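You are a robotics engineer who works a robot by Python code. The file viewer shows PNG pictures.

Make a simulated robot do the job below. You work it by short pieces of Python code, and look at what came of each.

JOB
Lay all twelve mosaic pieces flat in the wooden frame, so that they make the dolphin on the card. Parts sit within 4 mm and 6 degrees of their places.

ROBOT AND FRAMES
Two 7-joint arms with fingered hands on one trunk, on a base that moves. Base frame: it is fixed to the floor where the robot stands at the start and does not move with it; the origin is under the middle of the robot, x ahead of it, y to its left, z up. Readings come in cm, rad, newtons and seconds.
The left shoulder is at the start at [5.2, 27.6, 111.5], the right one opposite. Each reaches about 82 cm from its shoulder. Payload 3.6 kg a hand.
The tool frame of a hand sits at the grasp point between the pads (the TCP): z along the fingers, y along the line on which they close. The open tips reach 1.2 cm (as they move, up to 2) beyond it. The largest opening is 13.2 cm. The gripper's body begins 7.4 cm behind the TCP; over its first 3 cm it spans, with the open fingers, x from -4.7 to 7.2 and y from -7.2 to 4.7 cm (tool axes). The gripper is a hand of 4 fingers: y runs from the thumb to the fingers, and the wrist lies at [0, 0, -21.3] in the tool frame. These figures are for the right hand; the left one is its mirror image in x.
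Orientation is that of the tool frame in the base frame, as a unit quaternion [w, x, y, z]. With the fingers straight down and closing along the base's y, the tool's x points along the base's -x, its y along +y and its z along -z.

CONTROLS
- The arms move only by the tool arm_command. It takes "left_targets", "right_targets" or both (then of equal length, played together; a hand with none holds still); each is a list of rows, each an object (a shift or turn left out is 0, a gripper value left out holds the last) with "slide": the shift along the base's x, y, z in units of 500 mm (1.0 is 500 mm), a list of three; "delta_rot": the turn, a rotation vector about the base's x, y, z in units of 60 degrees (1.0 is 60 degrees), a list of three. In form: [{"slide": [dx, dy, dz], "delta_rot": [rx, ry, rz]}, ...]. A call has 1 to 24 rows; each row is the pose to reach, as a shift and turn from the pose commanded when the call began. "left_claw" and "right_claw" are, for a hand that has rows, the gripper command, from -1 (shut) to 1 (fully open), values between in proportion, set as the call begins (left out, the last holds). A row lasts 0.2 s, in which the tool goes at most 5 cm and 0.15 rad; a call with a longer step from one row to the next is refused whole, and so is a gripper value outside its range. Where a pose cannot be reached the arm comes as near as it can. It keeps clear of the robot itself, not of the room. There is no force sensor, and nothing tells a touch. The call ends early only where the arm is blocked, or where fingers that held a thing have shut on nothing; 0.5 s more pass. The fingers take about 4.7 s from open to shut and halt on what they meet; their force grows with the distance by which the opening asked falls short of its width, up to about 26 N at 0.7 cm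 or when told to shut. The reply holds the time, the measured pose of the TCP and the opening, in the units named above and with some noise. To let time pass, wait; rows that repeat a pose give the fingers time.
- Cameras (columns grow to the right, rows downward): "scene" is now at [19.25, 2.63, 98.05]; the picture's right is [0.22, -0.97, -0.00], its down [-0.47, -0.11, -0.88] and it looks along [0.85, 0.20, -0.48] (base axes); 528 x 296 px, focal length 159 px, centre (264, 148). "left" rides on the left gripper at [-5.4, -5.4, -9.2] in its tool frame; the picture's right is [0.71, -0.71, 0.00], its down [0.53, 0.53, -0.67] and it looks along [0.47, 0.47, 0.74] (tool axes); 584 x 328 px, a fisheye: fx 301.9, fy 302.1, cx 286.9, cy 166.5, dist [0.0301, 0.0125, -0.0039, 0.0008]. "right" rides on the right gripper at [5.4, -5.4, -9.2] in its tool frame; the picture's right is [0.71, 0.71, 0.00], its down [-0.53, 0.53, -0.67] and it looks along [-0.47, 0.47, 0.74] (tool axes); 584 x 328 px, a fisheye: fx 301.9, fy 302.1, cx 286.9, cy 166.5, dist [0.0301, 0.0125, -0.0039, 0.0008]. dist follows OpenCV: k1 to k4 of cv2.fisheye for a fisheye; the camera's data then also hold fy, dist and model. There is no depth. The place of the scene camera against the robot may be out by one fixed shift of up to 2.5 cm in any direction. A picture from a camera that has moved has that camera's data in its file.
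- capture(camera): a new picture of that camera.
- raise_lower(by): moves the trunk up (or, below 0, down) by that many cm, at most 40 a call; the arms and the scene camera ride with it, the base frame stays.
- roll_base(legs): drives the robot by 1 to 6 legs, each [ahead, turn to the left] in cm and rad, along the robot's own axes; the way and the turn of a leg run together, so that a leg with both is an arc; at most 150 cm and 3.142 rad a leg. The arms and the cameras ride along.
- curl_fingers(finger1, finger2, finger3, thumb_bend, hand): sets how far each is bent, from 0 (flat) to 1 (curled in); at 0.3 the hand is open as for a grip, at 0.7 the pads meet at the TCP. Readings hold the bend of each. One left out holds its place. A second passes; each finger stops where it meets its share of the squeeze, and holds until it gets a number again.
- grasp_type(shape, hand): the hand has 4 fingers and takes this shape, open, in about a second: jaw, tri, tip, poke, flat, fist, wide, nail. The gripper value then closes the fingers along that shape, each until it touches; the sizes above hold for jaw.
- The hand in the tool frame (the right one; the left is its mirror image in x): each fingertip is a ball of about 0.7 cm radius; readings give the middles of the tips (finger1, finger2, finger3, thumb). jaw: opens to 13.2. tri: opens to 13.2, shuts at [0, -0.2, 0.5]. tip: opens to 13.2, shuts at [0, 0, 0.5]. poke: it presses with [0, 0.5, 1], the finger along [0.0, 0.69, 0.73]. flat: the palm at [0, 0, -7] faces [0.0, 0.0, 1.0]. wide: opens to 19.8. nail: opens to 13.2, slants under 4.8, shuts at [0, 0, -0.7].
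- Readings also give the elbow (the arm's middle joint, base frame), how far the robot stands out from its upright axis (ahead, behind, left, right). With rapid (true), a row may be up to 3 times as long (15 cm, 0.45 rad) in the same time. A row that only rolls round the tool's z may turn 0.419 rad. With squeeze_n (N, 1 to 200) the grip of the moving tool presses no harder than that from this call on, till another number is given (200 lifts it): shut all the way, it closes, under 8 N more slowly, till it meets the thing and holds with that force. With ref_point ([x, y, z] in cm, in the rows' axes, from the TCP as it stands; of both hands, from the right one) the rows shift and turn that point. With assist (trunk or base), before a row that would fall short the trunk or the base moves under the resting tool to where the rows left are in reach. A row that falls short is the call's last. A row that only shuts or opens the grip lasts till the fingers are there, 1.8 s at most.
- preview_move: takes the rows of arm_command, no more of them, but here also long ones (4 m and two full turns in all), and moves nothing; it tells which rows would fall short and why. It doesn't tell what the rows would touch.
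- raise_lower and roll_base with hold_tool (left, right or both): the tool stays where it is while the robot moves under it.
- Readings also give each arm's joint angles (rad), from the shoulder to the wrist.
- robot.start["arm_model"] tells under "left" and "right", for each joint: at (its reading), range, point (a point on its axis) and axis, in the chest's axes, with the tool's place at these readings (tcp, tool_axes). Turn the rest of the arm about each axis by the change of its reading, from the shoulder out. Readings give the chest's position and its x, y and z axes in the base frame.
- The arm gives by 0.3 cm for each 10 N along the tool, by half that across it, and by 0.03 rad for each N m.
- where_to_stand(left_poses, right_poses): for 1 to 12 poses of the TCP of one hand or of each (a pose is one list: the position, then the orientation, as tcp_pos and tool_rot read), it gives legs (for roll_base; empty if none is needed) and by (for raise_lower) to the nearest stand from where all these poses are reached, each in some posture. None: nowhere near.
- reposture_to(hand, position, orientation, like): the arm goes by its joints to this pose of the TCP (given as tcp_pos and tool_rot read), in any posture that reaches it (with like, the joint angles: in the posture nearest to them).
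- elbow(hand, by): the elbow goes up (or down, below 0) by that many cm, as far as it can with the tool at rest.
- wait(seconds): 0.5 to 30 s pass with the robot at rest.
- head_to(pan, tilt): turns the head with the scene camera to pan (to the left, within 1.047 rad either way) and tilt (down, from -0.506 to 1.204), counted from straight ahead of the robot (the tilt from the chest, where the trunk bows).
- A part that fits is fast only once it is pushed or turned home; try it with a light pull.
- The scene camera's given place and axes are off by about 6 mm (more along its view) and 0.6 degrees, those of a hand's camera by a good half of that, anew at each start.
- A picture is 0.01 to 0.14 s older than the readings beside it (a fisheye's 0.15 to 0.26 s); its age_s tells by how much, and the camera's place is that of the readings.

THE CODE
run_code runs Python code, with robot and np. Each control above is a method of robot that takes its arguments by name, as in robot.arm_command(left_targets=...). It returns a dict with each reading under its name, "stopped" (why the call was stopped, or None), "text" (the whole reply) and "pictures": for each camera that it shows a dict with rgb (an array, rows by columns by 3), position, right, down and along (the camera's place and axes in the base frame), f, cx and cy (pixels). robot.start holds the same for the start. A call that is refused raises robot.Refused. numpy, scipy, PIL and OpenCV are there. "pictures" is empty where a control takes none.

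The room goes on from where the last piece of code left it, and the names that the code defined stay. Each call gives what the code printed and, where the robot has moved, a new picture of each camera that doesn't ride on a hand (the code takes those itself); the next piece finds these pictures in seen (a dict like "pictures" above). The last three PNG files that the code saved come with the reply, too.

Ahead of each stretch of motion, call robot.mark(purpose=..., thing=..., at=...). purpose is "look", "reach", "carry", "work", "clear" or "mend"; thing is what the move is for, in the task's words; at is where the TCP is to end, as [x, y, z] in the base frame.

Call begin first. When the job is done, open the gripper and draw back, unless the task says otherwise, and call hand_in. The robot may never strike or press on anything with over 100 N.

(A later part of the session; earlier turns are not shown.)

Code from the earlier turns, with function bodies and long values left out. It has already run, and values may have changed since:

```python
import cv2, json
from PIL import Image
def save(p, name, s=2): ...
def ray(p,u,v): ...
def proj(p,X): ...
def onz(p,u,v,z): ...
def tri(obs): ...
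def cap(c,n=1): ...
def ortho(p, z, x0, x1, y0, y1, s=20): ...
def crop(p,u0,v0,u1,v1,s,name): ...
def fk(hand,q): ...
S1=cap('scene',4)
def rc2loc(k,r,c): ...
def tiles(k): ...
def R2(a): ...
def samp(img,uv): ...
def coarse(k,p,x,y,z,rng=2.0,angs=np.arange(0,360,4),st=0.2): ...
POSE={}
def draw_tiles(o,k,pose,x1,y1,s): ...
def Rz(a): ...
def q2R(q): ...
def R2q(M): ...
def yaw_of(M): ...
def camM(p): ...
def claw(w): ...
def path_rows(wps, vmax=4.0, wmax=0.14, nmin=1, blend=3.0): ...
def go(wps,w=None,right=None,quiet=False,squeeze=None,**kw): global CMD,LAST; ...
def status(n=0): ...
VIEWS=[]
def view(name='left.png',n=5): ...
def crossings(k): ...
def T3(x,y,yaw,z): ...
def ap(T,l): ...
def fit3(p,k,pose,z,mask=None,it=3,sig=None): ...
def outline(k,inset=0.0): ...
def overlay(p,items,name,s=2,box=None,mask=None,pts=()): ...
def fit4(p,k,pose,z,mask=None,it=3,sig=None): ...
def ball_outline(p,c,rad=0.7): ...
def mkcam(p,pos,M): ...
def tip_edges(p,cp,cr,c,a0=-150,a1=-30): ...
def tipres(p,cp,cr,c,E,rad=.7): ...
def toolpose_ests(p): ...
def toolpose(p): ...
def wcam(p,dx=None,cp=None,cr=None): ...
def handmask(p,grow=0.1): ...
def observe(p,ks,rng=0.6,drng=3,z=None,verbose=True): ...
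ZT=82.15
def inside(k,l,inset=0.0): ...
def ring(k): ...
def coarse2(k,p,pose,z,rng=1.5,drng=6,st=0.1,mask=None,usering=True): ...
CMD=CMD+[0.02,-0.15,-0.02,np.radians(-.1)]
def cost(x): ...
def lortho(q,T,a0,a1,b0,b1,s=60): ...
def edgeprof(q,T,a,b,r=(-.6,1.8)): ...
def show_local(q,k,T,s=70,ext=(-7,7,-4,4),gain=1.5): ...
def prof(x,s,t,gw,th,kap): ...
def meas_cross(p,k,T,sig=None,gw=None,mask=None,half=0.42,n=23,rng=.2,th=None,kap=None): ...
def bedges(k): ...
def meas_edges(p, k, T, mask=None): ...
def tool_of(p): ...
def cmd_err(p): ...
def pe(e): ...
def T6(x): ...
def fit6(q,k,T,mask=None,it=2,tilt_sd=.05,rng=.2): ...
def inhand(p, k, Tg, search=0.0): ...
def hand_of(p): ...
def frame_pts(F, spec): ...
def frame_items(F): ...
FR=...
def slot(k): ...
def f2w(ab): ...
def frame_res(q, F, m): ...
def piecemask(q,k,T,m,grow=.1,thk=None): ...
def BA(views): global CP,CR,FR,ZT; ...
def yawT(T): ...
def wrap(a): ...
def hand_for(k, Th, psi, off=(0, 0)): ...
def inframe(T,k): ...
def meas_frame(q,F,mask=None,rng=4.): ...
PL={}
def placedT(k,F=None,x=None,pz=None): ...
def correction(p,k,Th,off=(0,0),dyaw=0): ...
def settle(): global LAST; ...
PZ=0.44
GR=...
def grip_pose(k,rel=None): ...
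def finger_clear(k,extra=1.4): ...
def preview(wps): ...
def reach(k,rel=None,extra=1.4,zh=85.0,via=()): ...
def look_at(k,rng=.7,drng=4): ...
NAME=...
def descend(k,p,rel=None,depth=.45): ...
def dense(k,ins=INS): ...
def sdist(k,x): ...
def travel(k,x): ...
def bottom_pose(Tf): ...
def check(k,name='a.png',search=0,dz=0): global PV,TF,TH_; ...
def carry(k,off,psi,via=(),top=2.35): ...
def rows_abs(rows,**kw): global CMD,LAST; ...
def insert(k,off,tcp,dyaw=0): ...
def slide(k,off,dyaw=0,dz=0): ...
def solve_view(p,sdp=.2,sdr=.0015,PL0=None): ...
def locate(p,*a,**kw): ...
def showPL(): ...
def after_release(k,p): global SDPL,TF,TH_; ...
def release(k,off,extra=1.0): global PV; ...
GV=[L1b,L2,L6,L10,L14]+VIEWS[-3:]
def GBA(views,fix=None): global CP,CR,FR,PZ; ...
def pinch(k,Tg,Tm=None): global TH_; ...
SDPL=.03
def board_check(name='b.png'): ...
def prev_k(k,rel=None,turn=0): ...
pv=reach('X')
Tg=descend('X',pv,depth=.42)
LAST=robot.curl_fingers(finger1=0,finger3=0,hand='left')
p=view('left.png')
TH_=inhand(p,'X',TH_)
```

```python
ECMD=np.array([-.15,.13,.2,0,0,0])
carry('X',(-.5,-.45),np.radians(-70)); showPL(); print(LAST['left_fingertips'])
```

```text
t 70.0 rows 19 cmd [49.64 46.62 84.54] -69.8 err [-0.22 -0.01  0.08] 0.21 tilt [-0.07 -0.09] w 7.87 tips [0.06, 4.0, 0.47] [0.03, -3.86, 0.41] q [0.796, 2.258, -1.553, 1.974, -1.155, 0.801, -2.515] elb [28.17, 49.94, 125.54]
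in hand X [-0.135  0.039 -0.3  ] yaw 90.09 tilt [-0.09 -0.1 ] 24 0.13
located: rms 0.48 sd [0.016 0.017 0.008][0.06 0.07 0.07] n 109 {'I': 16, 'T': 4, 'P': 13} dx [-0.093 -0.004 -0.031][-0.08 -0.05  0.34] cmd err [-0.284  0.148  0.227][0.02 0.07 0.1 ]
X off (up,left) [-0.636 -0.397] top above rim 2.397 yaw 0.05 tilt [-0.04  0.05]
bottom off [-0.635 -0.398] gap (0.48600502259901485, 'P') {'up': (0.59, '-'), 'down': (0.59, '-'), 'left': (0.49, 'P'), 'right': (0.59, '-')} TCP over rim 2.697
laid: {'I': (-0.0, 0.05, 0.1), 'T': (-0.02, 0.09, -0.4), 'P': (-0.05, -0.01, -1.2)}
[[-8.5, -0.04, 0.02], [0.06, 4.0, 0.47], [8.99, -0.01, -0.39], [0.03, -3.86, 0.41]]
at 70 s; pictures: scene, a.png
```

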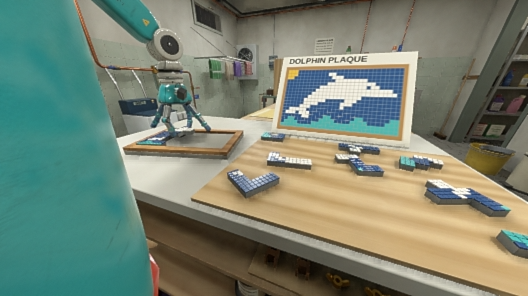

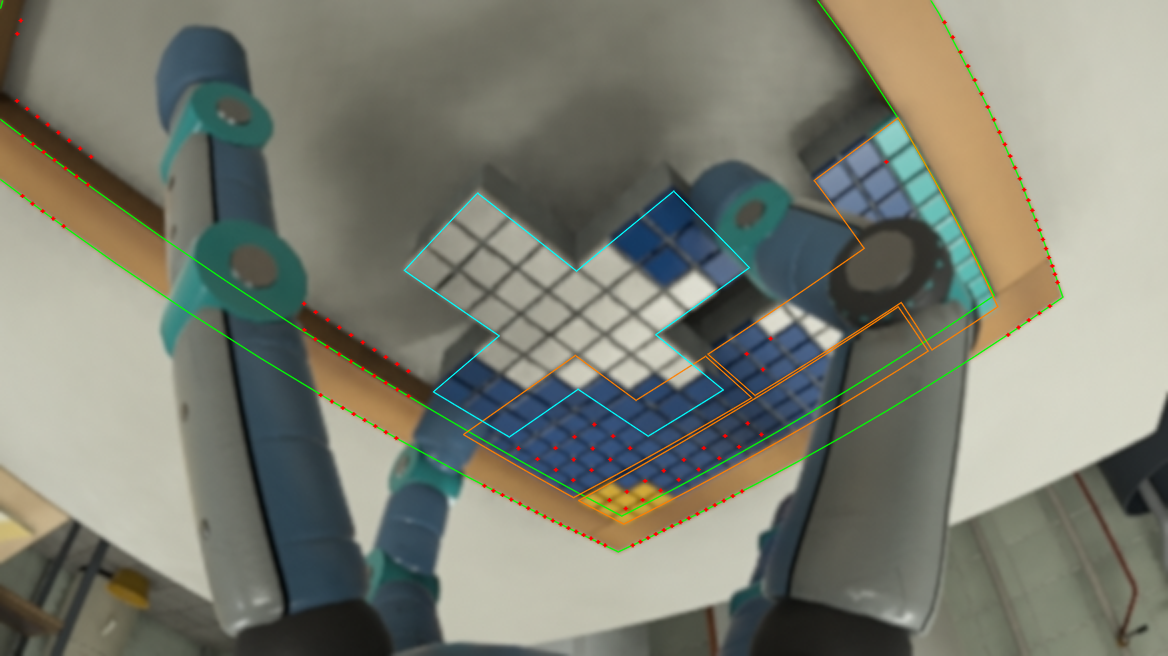

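```python
def insert_slide(k,off0,off1,tcp):
    c=correction(PV,k,TH_,off0); c1=correction(PV,k,TH_,off1); dz=np.array([0,0,FR[3]+tcp-hand_of(PV)[2,3],0]); print('corr',np.round(c+dz,3),np.round(c1,3))
    rows_abs([CMD+c*a+dz*b+(c1-c)*s for a,b,s in ((.7,.08,0),(1,.28,0),(1,.6,0),(1,.9,0),(1,1,.1),(1,1,.5),(1,1,.87),(1,1,1))]); settle()
    global SDPL
    SDPL=.1; check(k); SDPL=.03; showPL()
insert_slide('X',(-.5,-.3),(.12,-.12),1.12)
```

```text
corr [ 0.09   0.14  -1.577 -0.001] [ 0.609  0.524  0.    -0.001]
t 72.4 rows 8 cmd [50.25 47.14 82.96] -69.8 err [-0.13  0.12  0.09] -0.09 tilt [-0.09  0.07] w 7.87 tips [0.06, 4.0, 0.47] [0.03, -3.86, 0.41] q [0.784, 2.208, -1.574, 1.929, -1.154, 0.77, -2.536] elb [29.0, 49.83, 124.46]
in hand X [-0.133  0.022 -0.292] yaw 90.19 tilt [ 0.27 -0.17] 24 0.12
located: rms 0.53 sd [0.013 0.02  0.006][0.05 0.06 0.05] n 107 {'I': 12, 'T': 4, 'P': 28} dx [-0.02  -0.041  0.035][-0.01  0.03  0.07] cmd err [-0.155  0.05   0.17 ][ 0.06  0.16 -0.03]
X off (up,left) [ 0.188 -0.255] top above rim 0.771 yaw -0.03 tilt [-0.04 -0.38]
bottom off [ 0.189 -0.247] gap (0.029038346549206638, 'P') {'up': (0.03, 'P'), 'down': (0.59, '-'), 'left': (0.34, 'P'), 'right': (0.59, '-')} TCP over rim 1.063
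laid: {'I': (0.01, 0.03, 0.6), 'T': (-0.02, 0.09, -0.3), 'P': (0.12, -0.0, 0.2)}
at 73 s; pictures: scene, a.png
```

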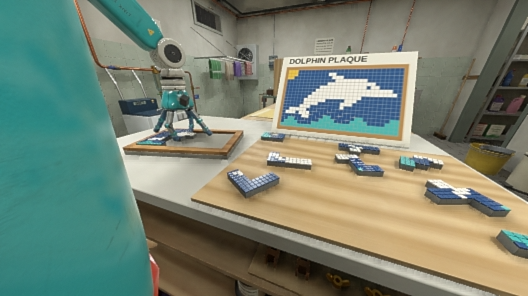

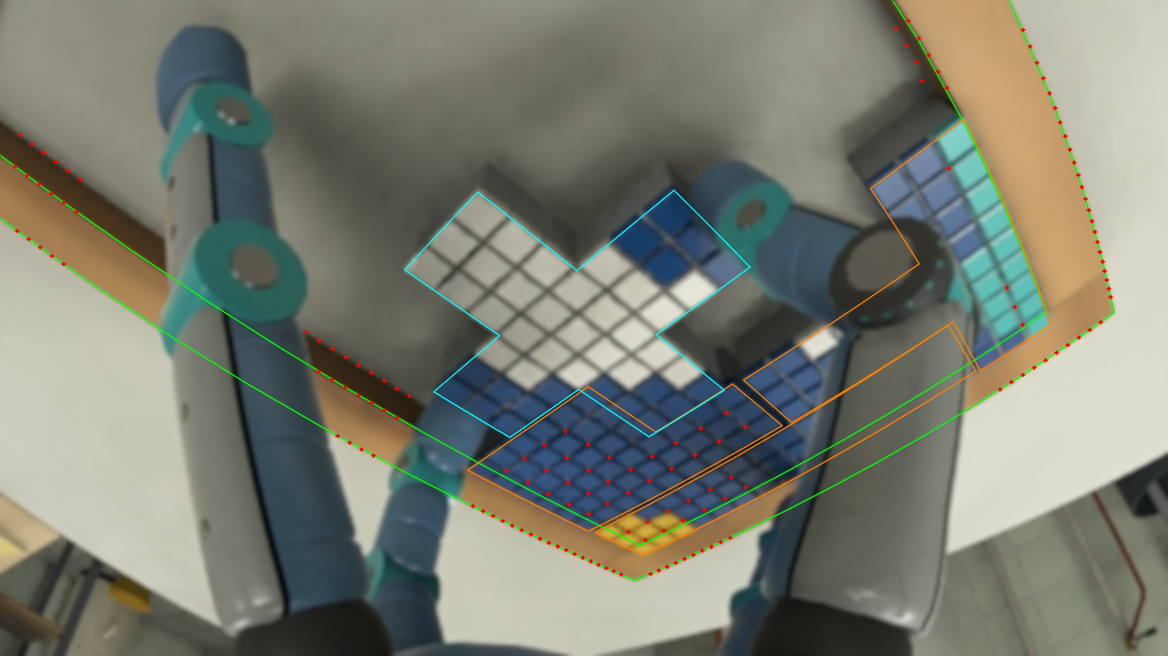

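```python
release('X',(.18,-.25))
GVX=[VIEWS[-1]]
GR['W']=((4.06,2.5),2,0); prev_k('W'); print(finger_clear('W'))
def unmoved(k):
    p=cap('scene',3); uv=proj(S1,ap(T3(*POSE[k],ZT+1.3),tiles(k)[0]+[0,0])); u0,v0=np.maximum(uv.min(0).astype(int)-6,0); u1,v1=uv.max(0).astype(int)+6
    a,b=[cv2.GaussianBlur(x['rgb'].astype(np.float32),(0,0),1)[v0:v1,u0:u1] for x in (p,S1)]; a=a[...,0]-a[...,2]; b=b[...,0]-b[...,2]
    c=np.corrcoef(a.ravel(),b.ravel())[0,1]; print(k,'same as before:',round(c,2)); return c>.8
assert unmoved('W')
pv=reach('W')
```

```text
t 74.4 rows 1 cmd [50.25 47.14 82.96] -69.8 err [-0.1   0.1   0.11] -0.15 tilt [-0.09  0.07] w 8.09 tips [-0.07, 4.74, 0.5] [0.05, -4.72, 0.51] q [0.784, 2.208, -1.574, 1.929, -1.155, 0.77, -2.536] elb [29.0, 49.83, 124.46]
located: rms 0.39 sd [0.014 0.021 0.006][0.05 0.06 0.06] n 99 {'I': 13, 'P': 31, 'X': 28} dx [-0.01  -0.044  0.034][-0.01  0.05  0.11] cmd err [-0.137  0.05   0.183][ 0.07  0.17 -0.08]
in hand X [-0.171  0.    -0.645] yaw 90.72 tilt [ 0.02 -0.4 ] 28 0.17
X off (up,left) [ 0.182 -0.223] top above rim 0.431 yaw 0.45 tilt [-0.27 -0.15]
laid: {'I': (0.01, 0.03, 0.6), 'T': (-0.02, 0.09, -0.3), 'P': (0.12, -0.01, 0.2), 'X': (0.19, -0.21, 0.5)}
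W None -103 20 every row is in reach

[(8.09, 'Y'), (4.74, 'F')]
W same as before: 1.0
t 79.2 rows 19 cmd [ 61.71 -13.68  85.  ] -102.8 err [-0.32  0.28  0.1 ] -0.27 tilt [-0.3  0.2] w 6.01 tips [0.01, 3.72, 0.48] [-0.06, -3.7, 0.49] q [1.436, 0.543, -1.208, 0.962, -1.665, 1.538, -2.145] elb [49.09, 12.5, 108.02]
W was [ 61.085 -13.191   4.489] coarse [ 61.29 -13.19   4.49] 0.08 fine [ 61.279 -13.166  82.151] -1.778 22 0.17
at 80 s; pictures: scene, a.png
```

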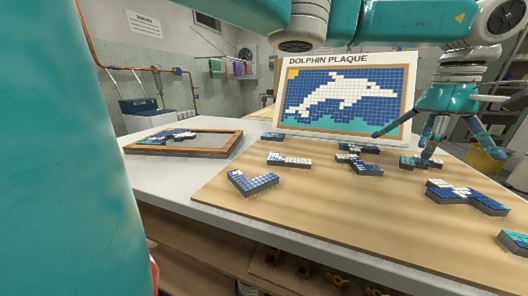

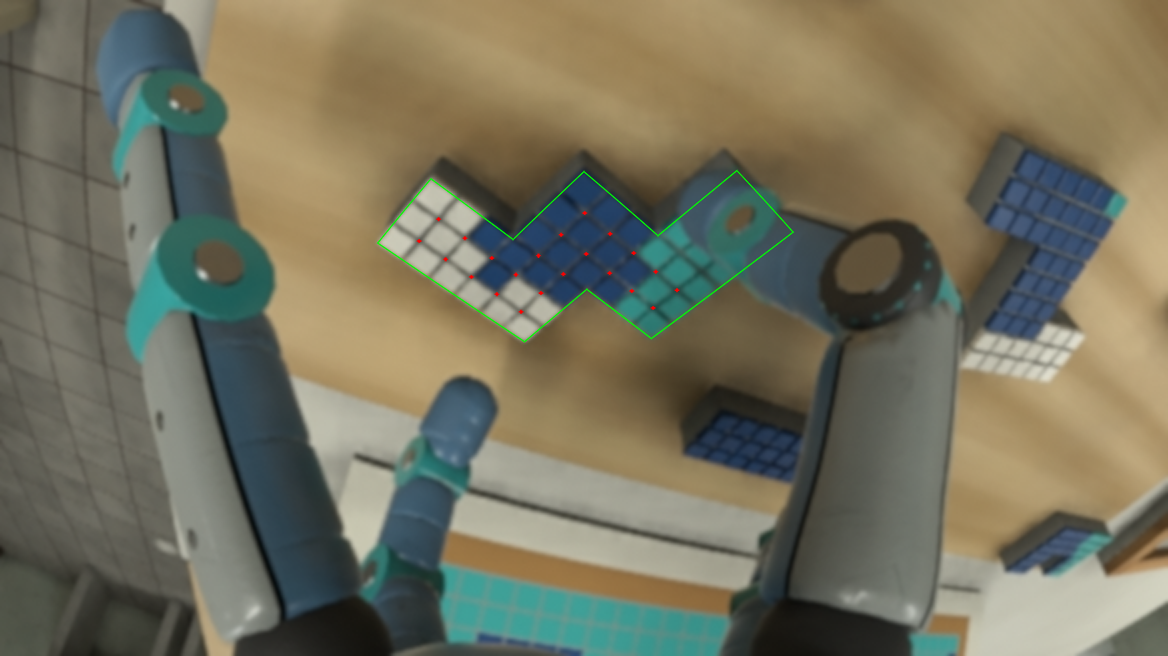

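```python
def take(k,depth=.48):
    Tg=descend(k,pv,depth=depth); settle(); p=view(None); Tm=inhand(p,k,Tg,.3)
    assert np.abs(Tm[:3,3]-Tg[:3,3]).max()<.45
    pinch(k,Tg,Tm)
take('W')
ECMD=np.array([-.1,.13,.18,0,0,0])
carry('W',(.05,-.05),np.radians(20)); showPL(); print(LAST['left_fingertips'])
print(travel('W',np.array([*slot('W')+[.05,-.05],0])))
```

```text
t 81.0 rows 5 cmd [ 62.24 -13.88  82.48] -101.7 err [-0.04  0.    0.12] -0.36 tilt [0.18 0.14] w 6.01 tips [0.01, 3.72, 0.48] [-0.06, -3.7, 0.49] q [1.414, 0.499, -1.223, 0.876, -1.686, 1.489, -2.173] elb [48.23, 11.35, 106.69]
in hand W [-0.439 -1.059 -0.54 ] yaw 0.2 tilt [-0.03  0.22] 24 0.13
t 82.4 rows 2 cmd [ 61.93 -13.71  82.42] -101.7 err [-0.03  0.15  0.11] -0.27 tilt [0.18 0.14] w 4.28 tips [0.04, 2.84, 0.62] [-0.01, -2.83, 0.61] q [1.407, 0.515, -1.223, 0.913, -1.688, 1.489, -2.152] elb [48.59, 12.11, 106.67]
in hand W [-0.259 -0.733 -0.468] yaw 0.13 tilt [ 0.1  -0.17] 19 0.14
expected [-0.34 -0.72 -0.48] w 4.38 [[-8.89, -0.05, -0.26], [0.03, 2.7, 0.46], [8.81, 0.02, -0.31], [0.03, -2.78, 0.57]]
t 87.4 rows 20 cmd [44.84 46.72 84.7 ] 20.3 err [-0.11  0.11  0.1 ] -0.11 tilt [-0.11 -0.02] w 4.37 tips [0.03, 2.7, 0.46] [0.03, -2.78, 0.57] q [0.749, 2.37, -1.607, 2.122, -1.18, 0.7, -0.955] elb [25.29, 49.12, 127.63]
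in hand W [-0.262 -0.73  -0.45 ] yaw 0.34 tilt [-0.73  0.45] 19 0.22
located: rms 0.4 sd [0.012 0.017 0.009][0.06 0.07 0.05] n 98 {'I': 10, 'P': 10, 'X': 22} dx [0.11  0.001 0.003][-0.02  0.09  0.09] cmd err [-0.05   0.117  0.063][ 0.1   0.27 -0.04]
W off (up,left) [ 0.09 -0.08] top above rim 2.25 yaw 0.17 tilt [-0.51  0.27]
bottom off [ 0.101 -0.086] gap (0.17969415604931163, 'X') {'up': (0.18, 'X'), 'down': (0.21, 'rim'), 'left': (0.25, 'T'), 'right': (0.27, 'X')} TCP over rim 2.701
laid: {'I': (-0.01, 0.04, 0.2), 'T': (-0.02, 0.09, -0.3), 'P': (0.12, -0.02, 0.0), 'X': (0.2, -0.23, 0.5)}
[[-7.52, 0.12, 0.44], [0.03, 2.7, 0.46], [8.55, -0.02, 0.02], [0.03, -2.78, 0.57]]
{'up': (0.23, 'X'), 'down': (0.16, 'rim'), 'left': (0.23, 'T'), 'right': (0.3, 'X')}
at 88 s; pictures: scene, left.png, a.png
```

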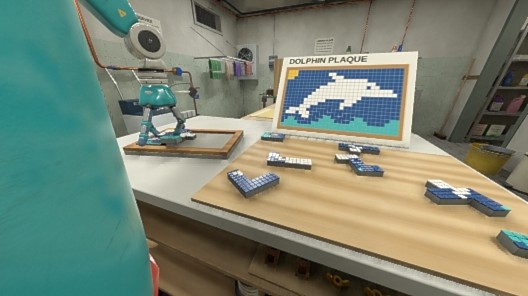

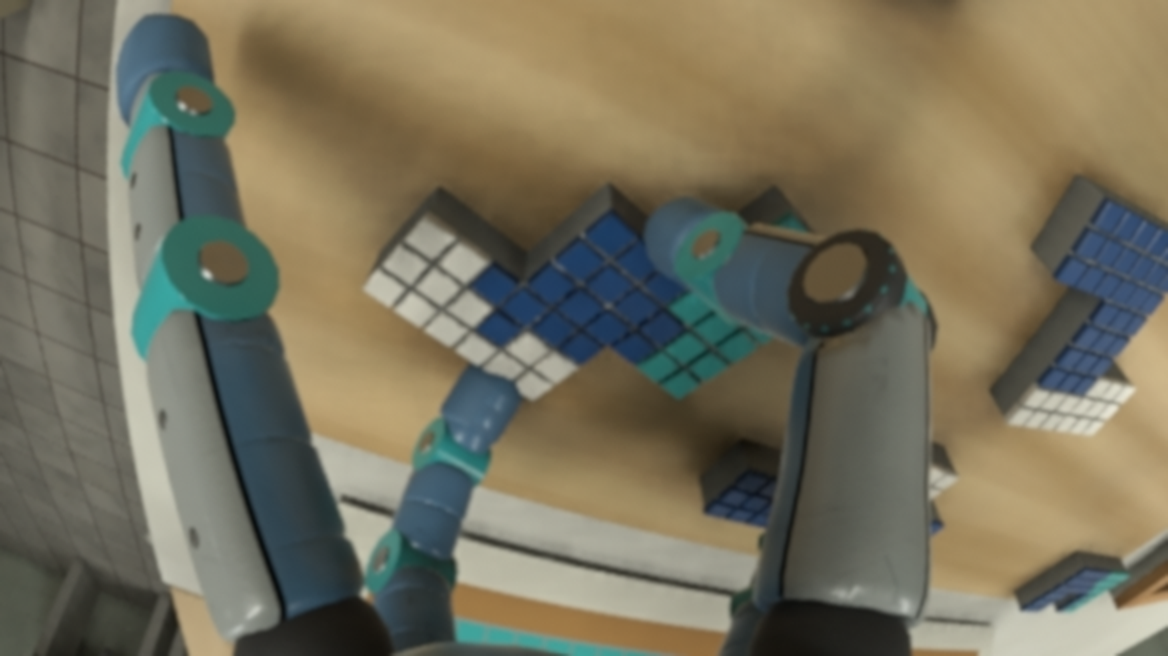

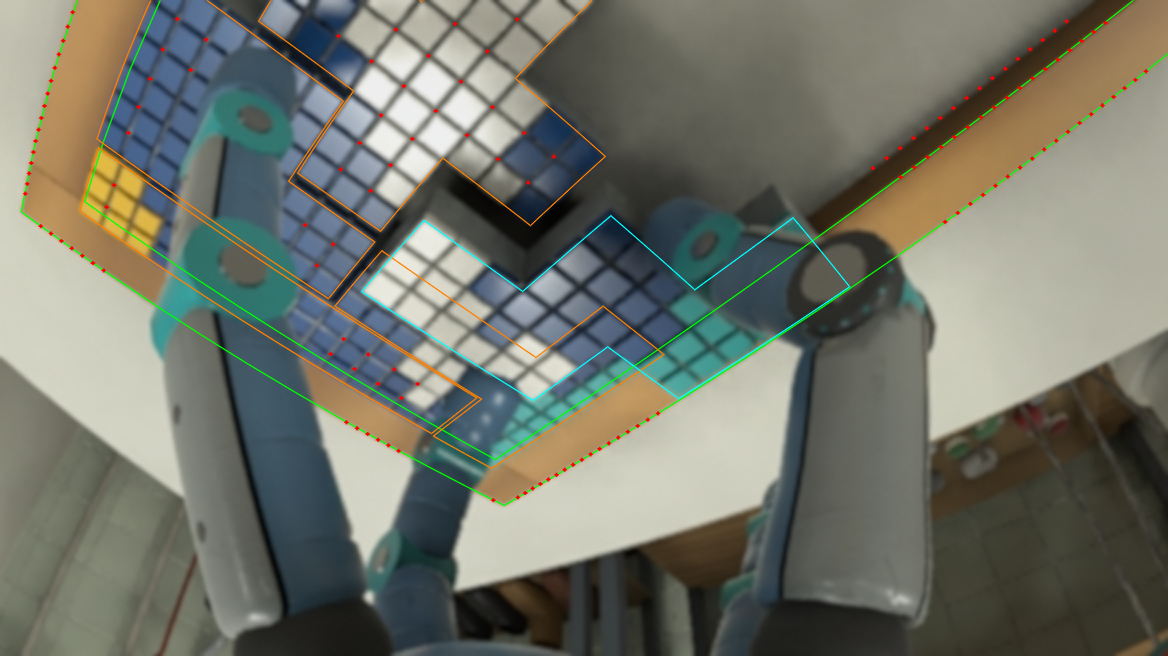

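```python
GVX.append(PV)
insert_slide('W',(.08,-.08),(.02,.06),1.87)
```

```text
corr [-0.028  0.001 -0.831 -0.003] [-0.133  0.111  0.    -0.003]
t 89.5 rows 8 cmd [44.71 46.84 83.87] 20.1 err [-0.16 -0.04  0.16] 0.06 tilt [-0.13  0.09] w 4.37 tips [0.03, 2.7, 0.46] [0.03, -2.78, 0.57] q [0.738, 2.354, -1.618, 2.122, -1.194, 0.677, -0.946] elb [25.89, 49.05, 127.34]
in hand W [-0.263 -0.73  -0.452] yaw 0.27 tilt [-0.87  0.44] 19 0.21
located: rms 0.42 sd [0.013 0.02  0.009][0.06 0.06 0.06] n 93 {'I': 9, 'T': 9, 'P': 11, 'X': 22} dx [0.09  0.065 0.003][0.01 0.07 0.07] cmd err [-0.052  0.065  0.237][0.13 0.25 0.13]
W off (up,left) [-0.017  0.024] top above rim 1.591 yaw 0.09 tilt [-0.68  0.24]
bottom off [-0.002  0.019] gap (np.float64(0.09842627464500708), 'rim') {'up': (0.28, 'X'), 'down': (0.1, 'rim'), 'left': (0.14, 'T'), 'right': (0.37, 'X')} TCP over rim 2.044
laid: {'I': (-0.01, 0.04, 0.1), 'T': (-0.02, 0.07, -0.2), 'P': (0.11, -0.02, -0.0), 'X': (0.19, -0.23, 0.4)}
at 90 s; pictures: scene, a.png
```

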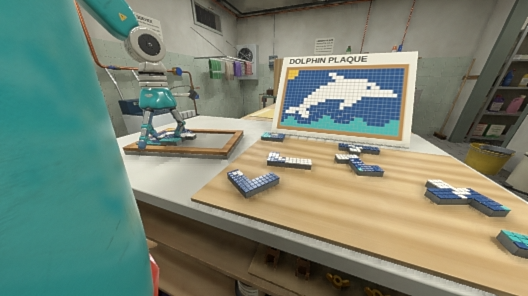

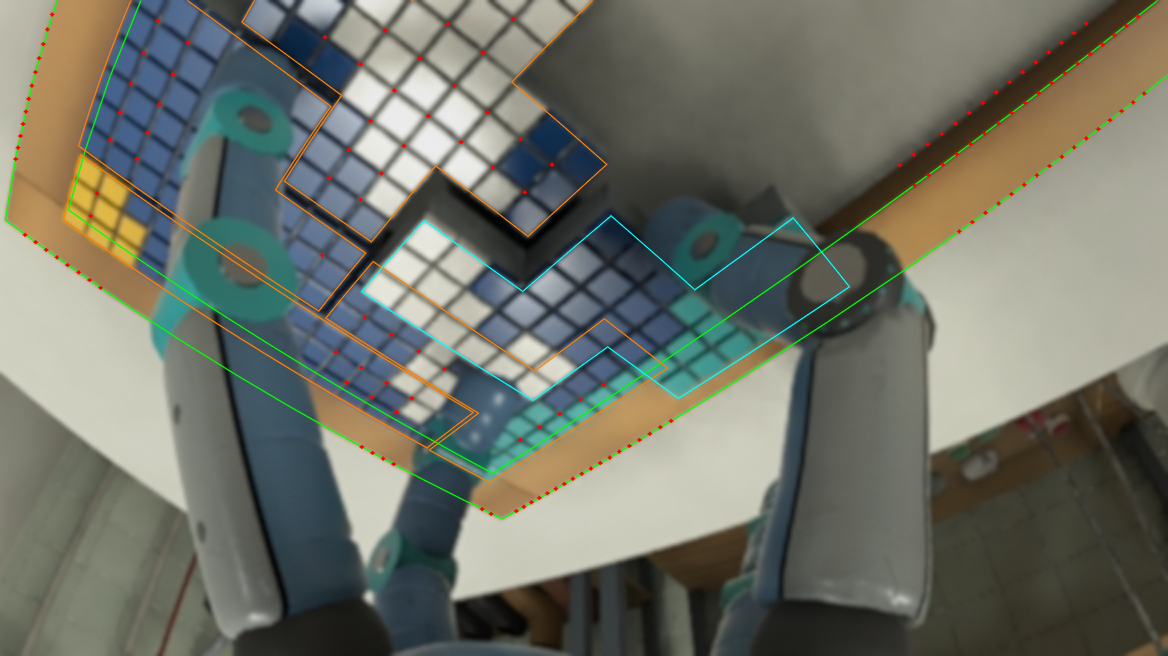

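```python
print(LAST['left_fingertips'])
release('W',(0,0)); GVX.append(PV)
GR['F']=((2.5,5.06),2,90); prev_k('F',90); prev_k('F',-90); print(finger_clear('F'))
```

```text
[[-7.52, 0.12, 0.44], [0.03, 2.7, 0.46], [8.55, -0.02, 0.02], [0.03, -2.78, 0.57]]
t 91.5 rows 1 cmd [44.71 46.84 83.87] 20.1 err [-0.15 -0.04  0.19] 0.06 tilt [-0.13  0.09] w 5.68 tips [-0.02, 3.58, 0.53] [-0.04, -3.51, 0.46] q [0.738, 2.356, -1.618, 2.122, -1.194, 0.677, -0.946] elb [25.89, 49.05, 127.34]
located: rms 0.49 sd [0.014 0.022 0.008][0.08 0.06 0.06] n 96 {'I': 11, 'T': 20, 'P': 11, 'X': 22, 'W': 23} dx [0.087 0.05  0.003][0.07 0.03 0.05] cmd err [-0.054  0.043  0.255][0.19 0.2  0.1 ]
in hand W [-0.06  -0.681 -1.612] yaw -0.58 tilt [-0.09  0.8 ] 22 0.2
W off (up,left) [0.174 0.057] top above rim 0.447 yaw -0.78 tilt [0.04 0.55]
laid: {'I': (-0.03, 0.03, 0.1), 'T': (-0.02, 0.05, -0.2), 'P': (0.09, -0.04, 0.0), 'X': (0.18, -0.25, 0.4), 'W': (0.16, 0.07, -1.0)}
F 90 117 110 every row is in reach

F -90 -63 -70 every row is in reach

[(4.35, 'N'), (6.87, 'Z')]
at 92 s; pictures: scene, a.png
```

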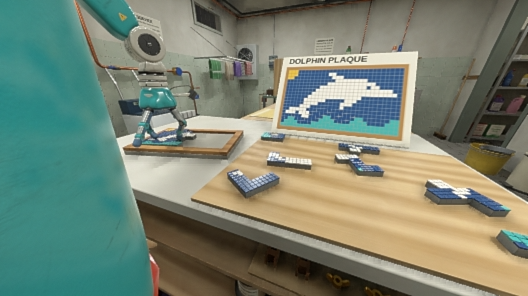

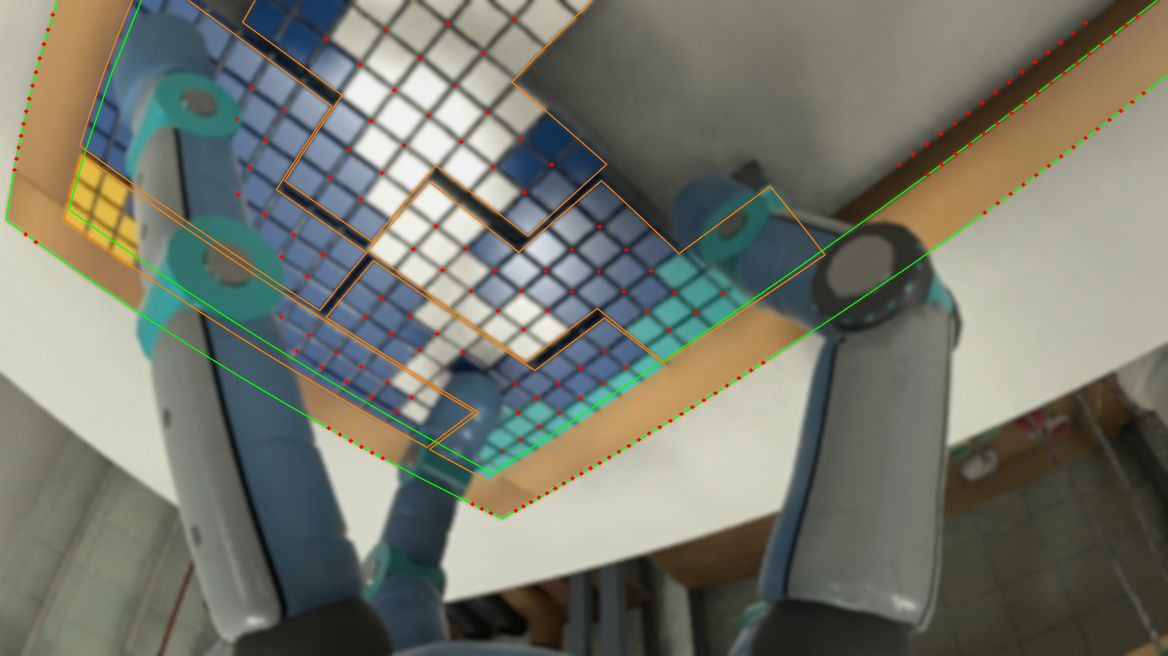

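```python
GR['N']=((4.5,5.22),2,-90); prev_k('N'); print(finger_clear('N'))
assert unmoved('N')
g,pl=grip_pose('N'); assert 'every row' in preview([[*g[:2],88,g[2]],[*g[:2],82.4,g[2]],[*pl[:2],88,pl[2]],[*pl[:2],83.4,pl[2]]])
pv=reach('N')
```

```text
N None 92 -70 every row is in reach

[(11.0, 'F'), (3.78, 'F')]
N same as before: 1.0
t 96.8 rows 21 cmd [ 40.5  -20.97  85.  ] 91.7 err [-0.18  0.   -0.08] 0.04 tilt [ 0.08 -0.08] w 6.1 tips [-0.02, 3.67, 0.56] [0.02, -3.73, 0.57] q [1.414, 0.34, -1.178, 1.44, -1.772, 1.623, 1.906] elb [46.13, 7.42, 105.32]
N was [ 40.728 -20.532   3.172] coarse [ 40.83 -20.63   3.19] 0.02 fine [ 40.755 -20.787  82.197] -3.108 27 0.16
at 97 s; pictures: scene, a.png
```

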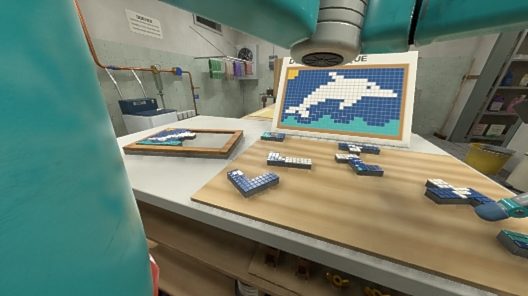

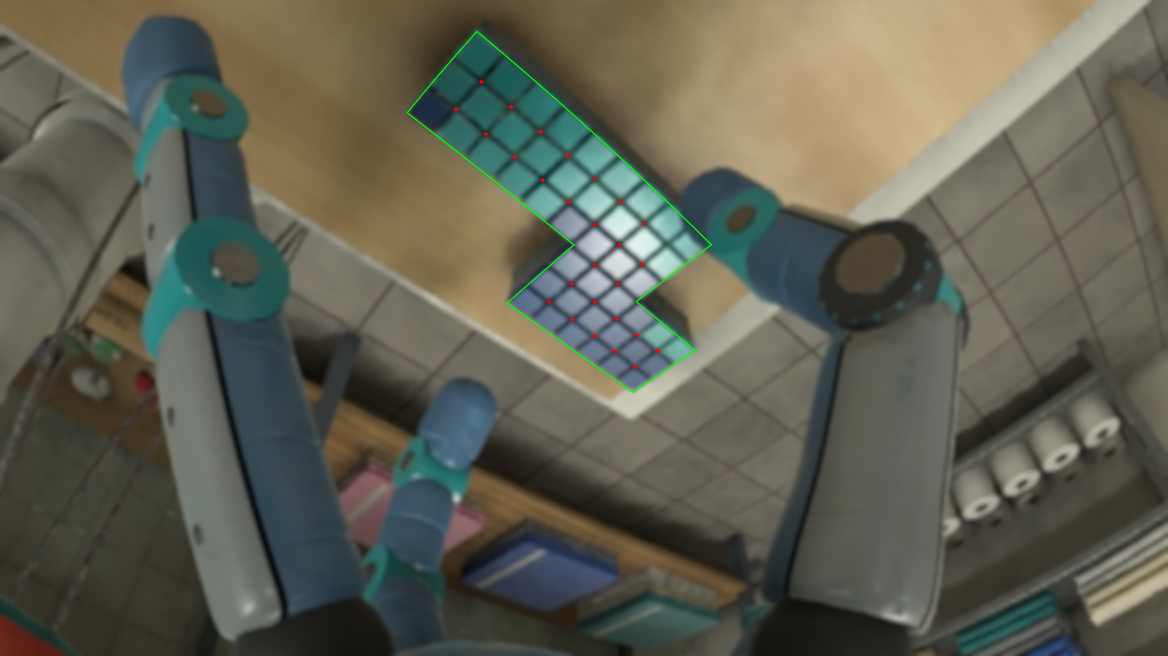

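```python
def min_tcp(k,off):
    h=hand_for(k,TH_,CMD[3],off); out=[]
    for t in LAST['left_fingertips']:
        w=h[:2]+R2(h[2])@[-t[0],t[1]]; ab=R2(-FR[2])@(w-FR[:2]); s=-FR[4]
        if (abs(ab[0])>FR[5]-.7 or abs(ab[1])>FR[6]-.7) and abs(ab[0])<FR[5]+2.7 and abs(ab[1])<FR[6]+2.7: s=0
        for j,y in PL.items():
            if cv2.pointPolygonTest((outline(j)@R2(y[2]).T+y[:2]).astype(np.float32),tuple(map(float,ab)),True)>-.7: s=PZ
        out.append(round(float(s+t[2]+.98),2))
    print('lowest TCP over rim, by finger',out); return max(out)
take('N',.45)
ECMD=np.array([-.15,.1,.18,0,0,0])
carry('N',(.4,-.45),np.radians(-70)); showPL(); print(LAST['left_fingertips']); min_tcp('N',(0,0))
```

```text
t 98.6 rows 5 cmd [ 40.77 -21.26  82.64] 91.9 err [-0.17  0.12  0.13] -0.16 tilt [ 0.08 -0.08] w 6.1 tips [-0.02, 3.67, 0.56] [0.02, -3.73, 0.57] q [1.386, 0.326, -1.204, 1.408, -1.799, 1.587, 1.883] elb [45.95, 7.34, 104.42]
in hand N [ 0.345 -0.177 -0.635] yaw 90.27 tilt [-0.27  0.02] 28 0.16
t 100.0 rows 2 cmd [ 40.71 -21.35  82.45] 91.9 err [-0.11  0.06  0.07] -0.16 tilt [ 0.16 -0.16] w 4.3 tips [-0.01, 2.9, 0.64] [0.04, -2.9, 0.56] q [1.386, 0.323, -1.206, 1.401, -1.801, 1.583, 1.88] elb [45.46, 7.31, 104.47]
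in hand N [ 0.457 -0.235 -0.447] yaw 90.27 tilt [ 0.01 -0.57] 26 0.2
expected [ 0.43 -0.24 -0.45] w 4.37 [[-8.92, -0.03, -0.23], [0.04, 2.8, 0.5], [9.1, 0.02, -0.56], [-0.01, -2.86, 0.5]]
t 106.0 rows 24 cmd [46.69 40.05 84.68] -69.9 err [-0.2  -0.03 -0.  ] -0.17 tilt [-0.13 -0.19] w 4.34 tips [0.04, 2.8, 0.5] [-0.01, -2.86, 0.5] q [0.75, 2.279, -1.435, 2.227, -1.335, 0.778, -2.19] elb [28.03, 49.66, 126.2]
in hand N [ 0.464 -0.206 -0.482] yaw 90.37 tilt [ 0.7  -0.09] 26 0.15
located: rms 0.44 sd [0.008 0.013 0.014][0.05 0.06 0.06] n 91 {'P': 21, 'X': 23, 'W': 18} dx [-0.002 -0.098 -0.053][-0.01 -0.02  0.05] cmd err [-0.183 -0.177  0.018][-0.1   0.09 -0.13]
N off (up,left) [ 0.285 -0.706] top above rim 2.154 yaw -0.03 tilt [ 0.02 -0.64]
bottom off [ 0.285 -0.691] gap (0.2429944958747357, 'W') {'up': (0.59, '-'), 'down': (0.25, 'W'), 'left': (0.59, '-'), 'right': (0.59, '-')} TCP over rim 2.635
laid: {'I': (-0.03, 0.03, 0.1), 'T': (-0.02, 0.05, -0.2), 'P': (0.14, -0.05, 0.0), 'X': (0.24, -0.24, 0.4), 'W': (0.2, 0.08, -1.2)}
[[-7.7, 0.01, 0.44], [0.04, 2.8, 0.5], [7.61, -0.01, 0.38], [-0.01, -2.86, 0.5]]
lowest TCP over rim, by finger [0.51, 0.57, 1.77, 1.48]
at 106 s; pictures: scene, left.png, a.png
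```

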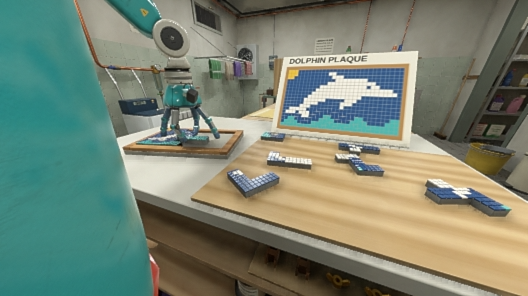

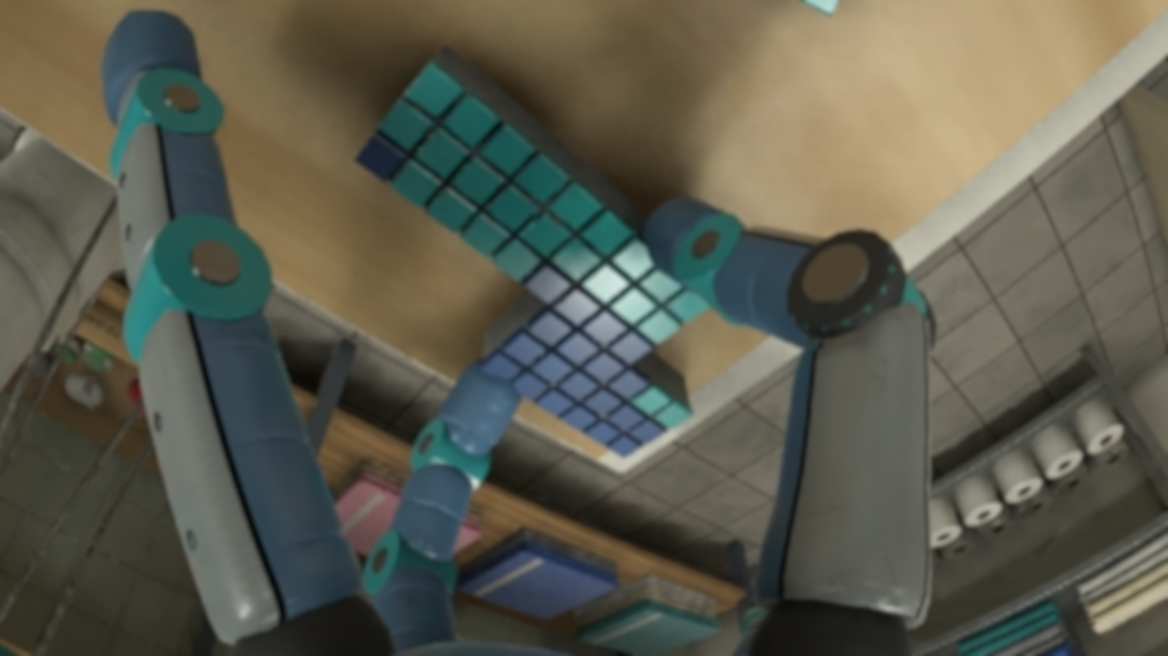

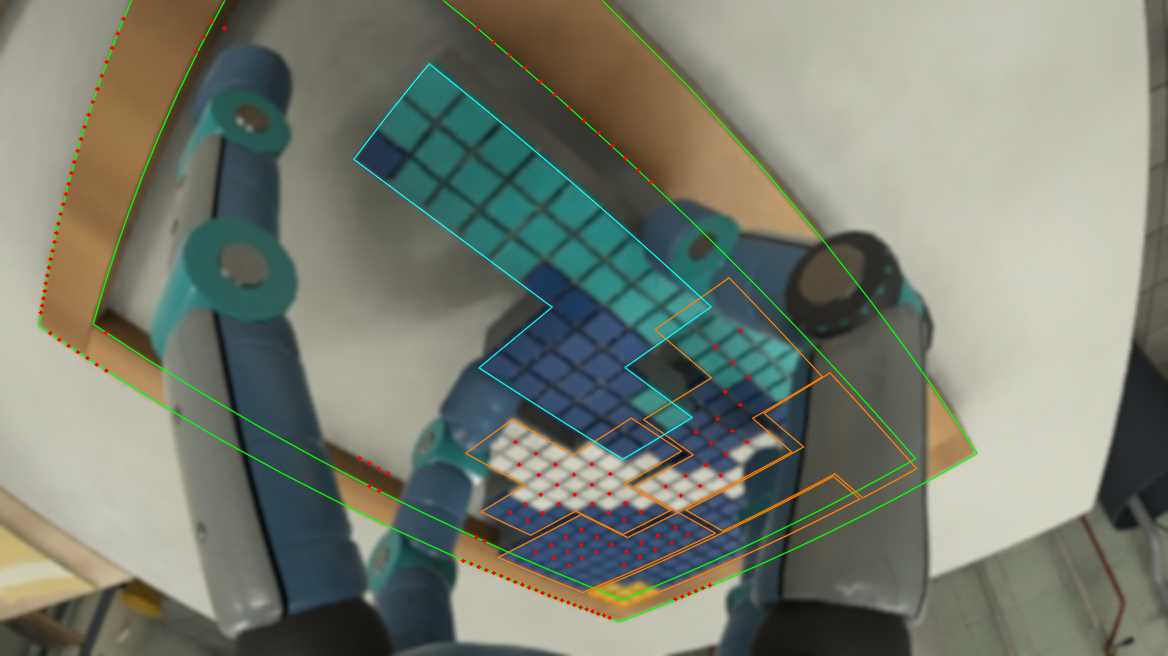

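```python
GVX.append(PV); GBA(GV[3:]+GVX,.055); TH_=inhand(PV,'N',TH_); locate(PV,'N',TH_,None); showPL()
insert_slide('N',(.35,-.4),(-.06,.15),1.84)
```

```text
GBA [-5.6612 -5.865  -8.9666  0.0068 -0.011   0.0045  0.4584  0.7525 49.9101 43.7033  0.3557 82.0564  0.9164  7.2679 12.0351  1.9779] 
 sd [0.036  0.0369 0.0556 0.0007 0.0013 0.0015 0.0207 0.0201 0.0397 0.0425 0.002  0.065  0.0055 0.0126 0.0164 0.0065] rms 0.3242529309801056
in hand N [ 0.501 -0.235 -0.469] yaw 90.39 tilt [ 0.7  -0.14] 26 0.15
located: rms 0.33 sd [0.008 0.013 0.015][0.05 0.06 0.06] n 84 {'P': 22, 'X': 23, 'W': 18} dx [-0.036 -0.024 -0.053][-0.04  0.01 -0.03] cmd err [-0.218 -0.103  0.017][-0.13  0.12 -0.22]
laid: {'I': (-0.03, 0.03, 0.1), 'T': (-0.0, 0.05, -0.1), 'P': (0.13, -0.05, 0.0), 'X': (0.2, -0.23, 0.3), 'W': (0.18, 0.09, -1.3)}
corr [-0.017  0.26  -0.805  0.002] [-0.593  0.633  0.     0.002]
t 108.4 rows 8 cmd [46.1  40.68 83.88] -69.8 err [-0.05  0.16  0.03] -0.42 tilt [-0.13 -0.19] w 4.34 tips [0.04, 2.8, 0.5] [-0.01, -2.86, 0.5] q [0.735, 2.285, -1.466, 2.224, -1.342, 0.74, -2.213] elb [27.9, 49.42, 126.31]
in hand N [ 0.509 -0.239 -0.444] yaw 90.09 tilt [-1.35 -0.17] 26 0.14
located: rms 0.52 sd [0.036 0.014 0.022][0.05 0.07 0.06] n 116 {'T': 4, 'P': 21, 'X': 23, 'W': 20} dx [-0.107 -0.059 -0.02 ][-0.05  0.03  0.  ] cmd err [-0.148  0.077  0.14 ][-0.15  0.12 -0.32]
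N off (up,left) [0.059 0.271] top above rim 1.52 yaw -0.4 tilt [0.01 1.46]
bottom off [0.058 0.237] gap (-0.0076249280510494784, 'W') {'up': (0.0, 'W'), 'down': (0.0, 'W'), 'left': (0.0, 'W'), 'right': (0.0, 'W')} TCP over rim 1.963
laid: {'I': (-0.03, 0.03, 0.1), 'T': (0.01, 0.05, 0.0), 'P': (0.09, -0.04, -0.1), 'X': (0.19, -0.23, 0.4), 'W': (0.18, 0.13, -0.8)}
at 109 s; pictures: scene, a.png
```

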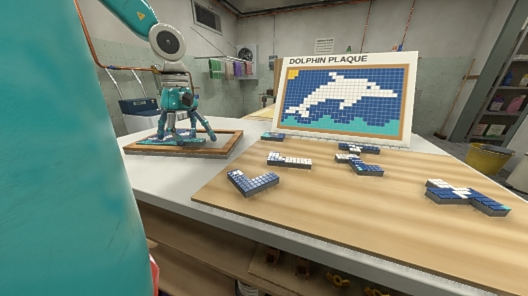

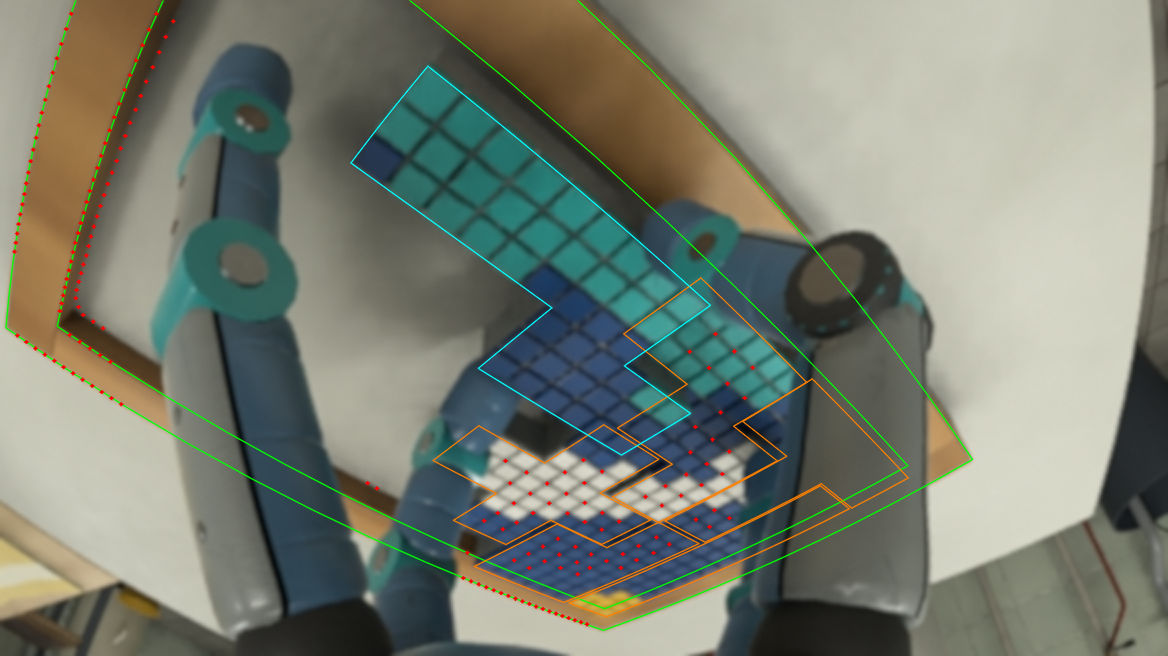

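```python
THK=1.37
slide('N',(-.06,.19),dz=-.1); settle(); SDPL=.08; check('N',None); SDPL=.03; showPL()
x=bottom_pose(TF); D=dense('N')@R2(x[2]).T+x[:2]; print('rim gap',FR[5]+D[:,0].min())
assert FR[5]+D[:,0].min()>.02
release('N',(-.05,.15))
```

```text
slide [-0.103 -0.089 -0.1    0.007]
t 109.8 rows 4 cmd [46.   40.59 83.78] -69.4 err [0.1  0.08 0.06] -0.25 tilt [-0.16 -0.03] w 4.34 tips [0.04, 2.8, 0.5] [-0.01, -2.86, 0.5] q [0.733, 2.283, -1.463, 2.225, -1.346, 0.74, -2.199] elb [27.91, 49.12, 126.16]
in hand N [ 0.498 -0.232 -0.469] yaw 90.27 tilt [ 0.33 -0.16] 26 0.14
located: rms 0.53 sd [0.034 0.015 0.021][0.06 0.07 0.06] n 107 {'T': 4, 'P': 17, 'X': 23, 'W': 18} dx [-0.107 -0.012 -0.069][-0.13  0.03 -0.02] cmd err [-0.052  0.079  0.159][-0.14  0.12 -0.27]
N off (up,left) [0.034 0.201] top above rim 1.414 yaw 0.23 tilt [ 0.01 -0.24]
bottom off [0.034 0.207] gap (-0.01833331042233519, 'W') {'up': (0.0, 'W'), 'down': (0.0, 'W'), 'left': (0.0, 'W'), 'right': (0.0, 'W')} TCP over rim 1.882
laid: {'I': (-0.03, 0.03, 0.1), 'T': (0.01, 0.05, 0.0), 'P': (0.08, -0.05, -0.2), 'X': (0.19, -0.23, 0.2), 'W': (0.14, 0.12, -1.0)}
rim gap 0.14294610886883685
t 111.9 rows 1 cmd [46.   40.59 83.78] -69.4 err [0.09 0.07 0.08] -0.25 tilt [-0.16 -0.03] w 5.55 tips [0.02, 3.48, 0.53] [-0.02, -3.48, 0.42] q [0.733, 2.283, -1.463, 2.225, -1.346, 0.74, -2.199] elb [27.91, 49.12, 126.16]
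located: rms 0.37 sd [0.036 0.021 0.015][0.06 0.08 0.08] n 41 {'T': 5, 'P': 19, 'X': 26, 'W': 27, 'N': 28} dx [-0.123 -0.024 -0.048][-0.11  0.04  0.01] cmd err [-0.07   0.065  0.198][-0.12  0.13 -0.23]
in hand N [ 0.509 -0.136 -1.48 ] yaw 89.53 tilt [ 0.05 -0.37] 28 0.11
N off (up,left) [0.105 0.181] top above rim 0.442 yaw -0.47 tilt [-0.2   0.02]
laid: {'I': (-0.03, 0.03, 0.1), 'T': (0.01, 0.05, 0.0), 'P': (0.08, -0.04, -0.3), 'X': (0.18, -0.23, 0.3), 'W': (0.13, 0.13, -0.9), 'N': (0.1, 0.17, -0.5)}
at 112 s; pictures: scene, a.png
```

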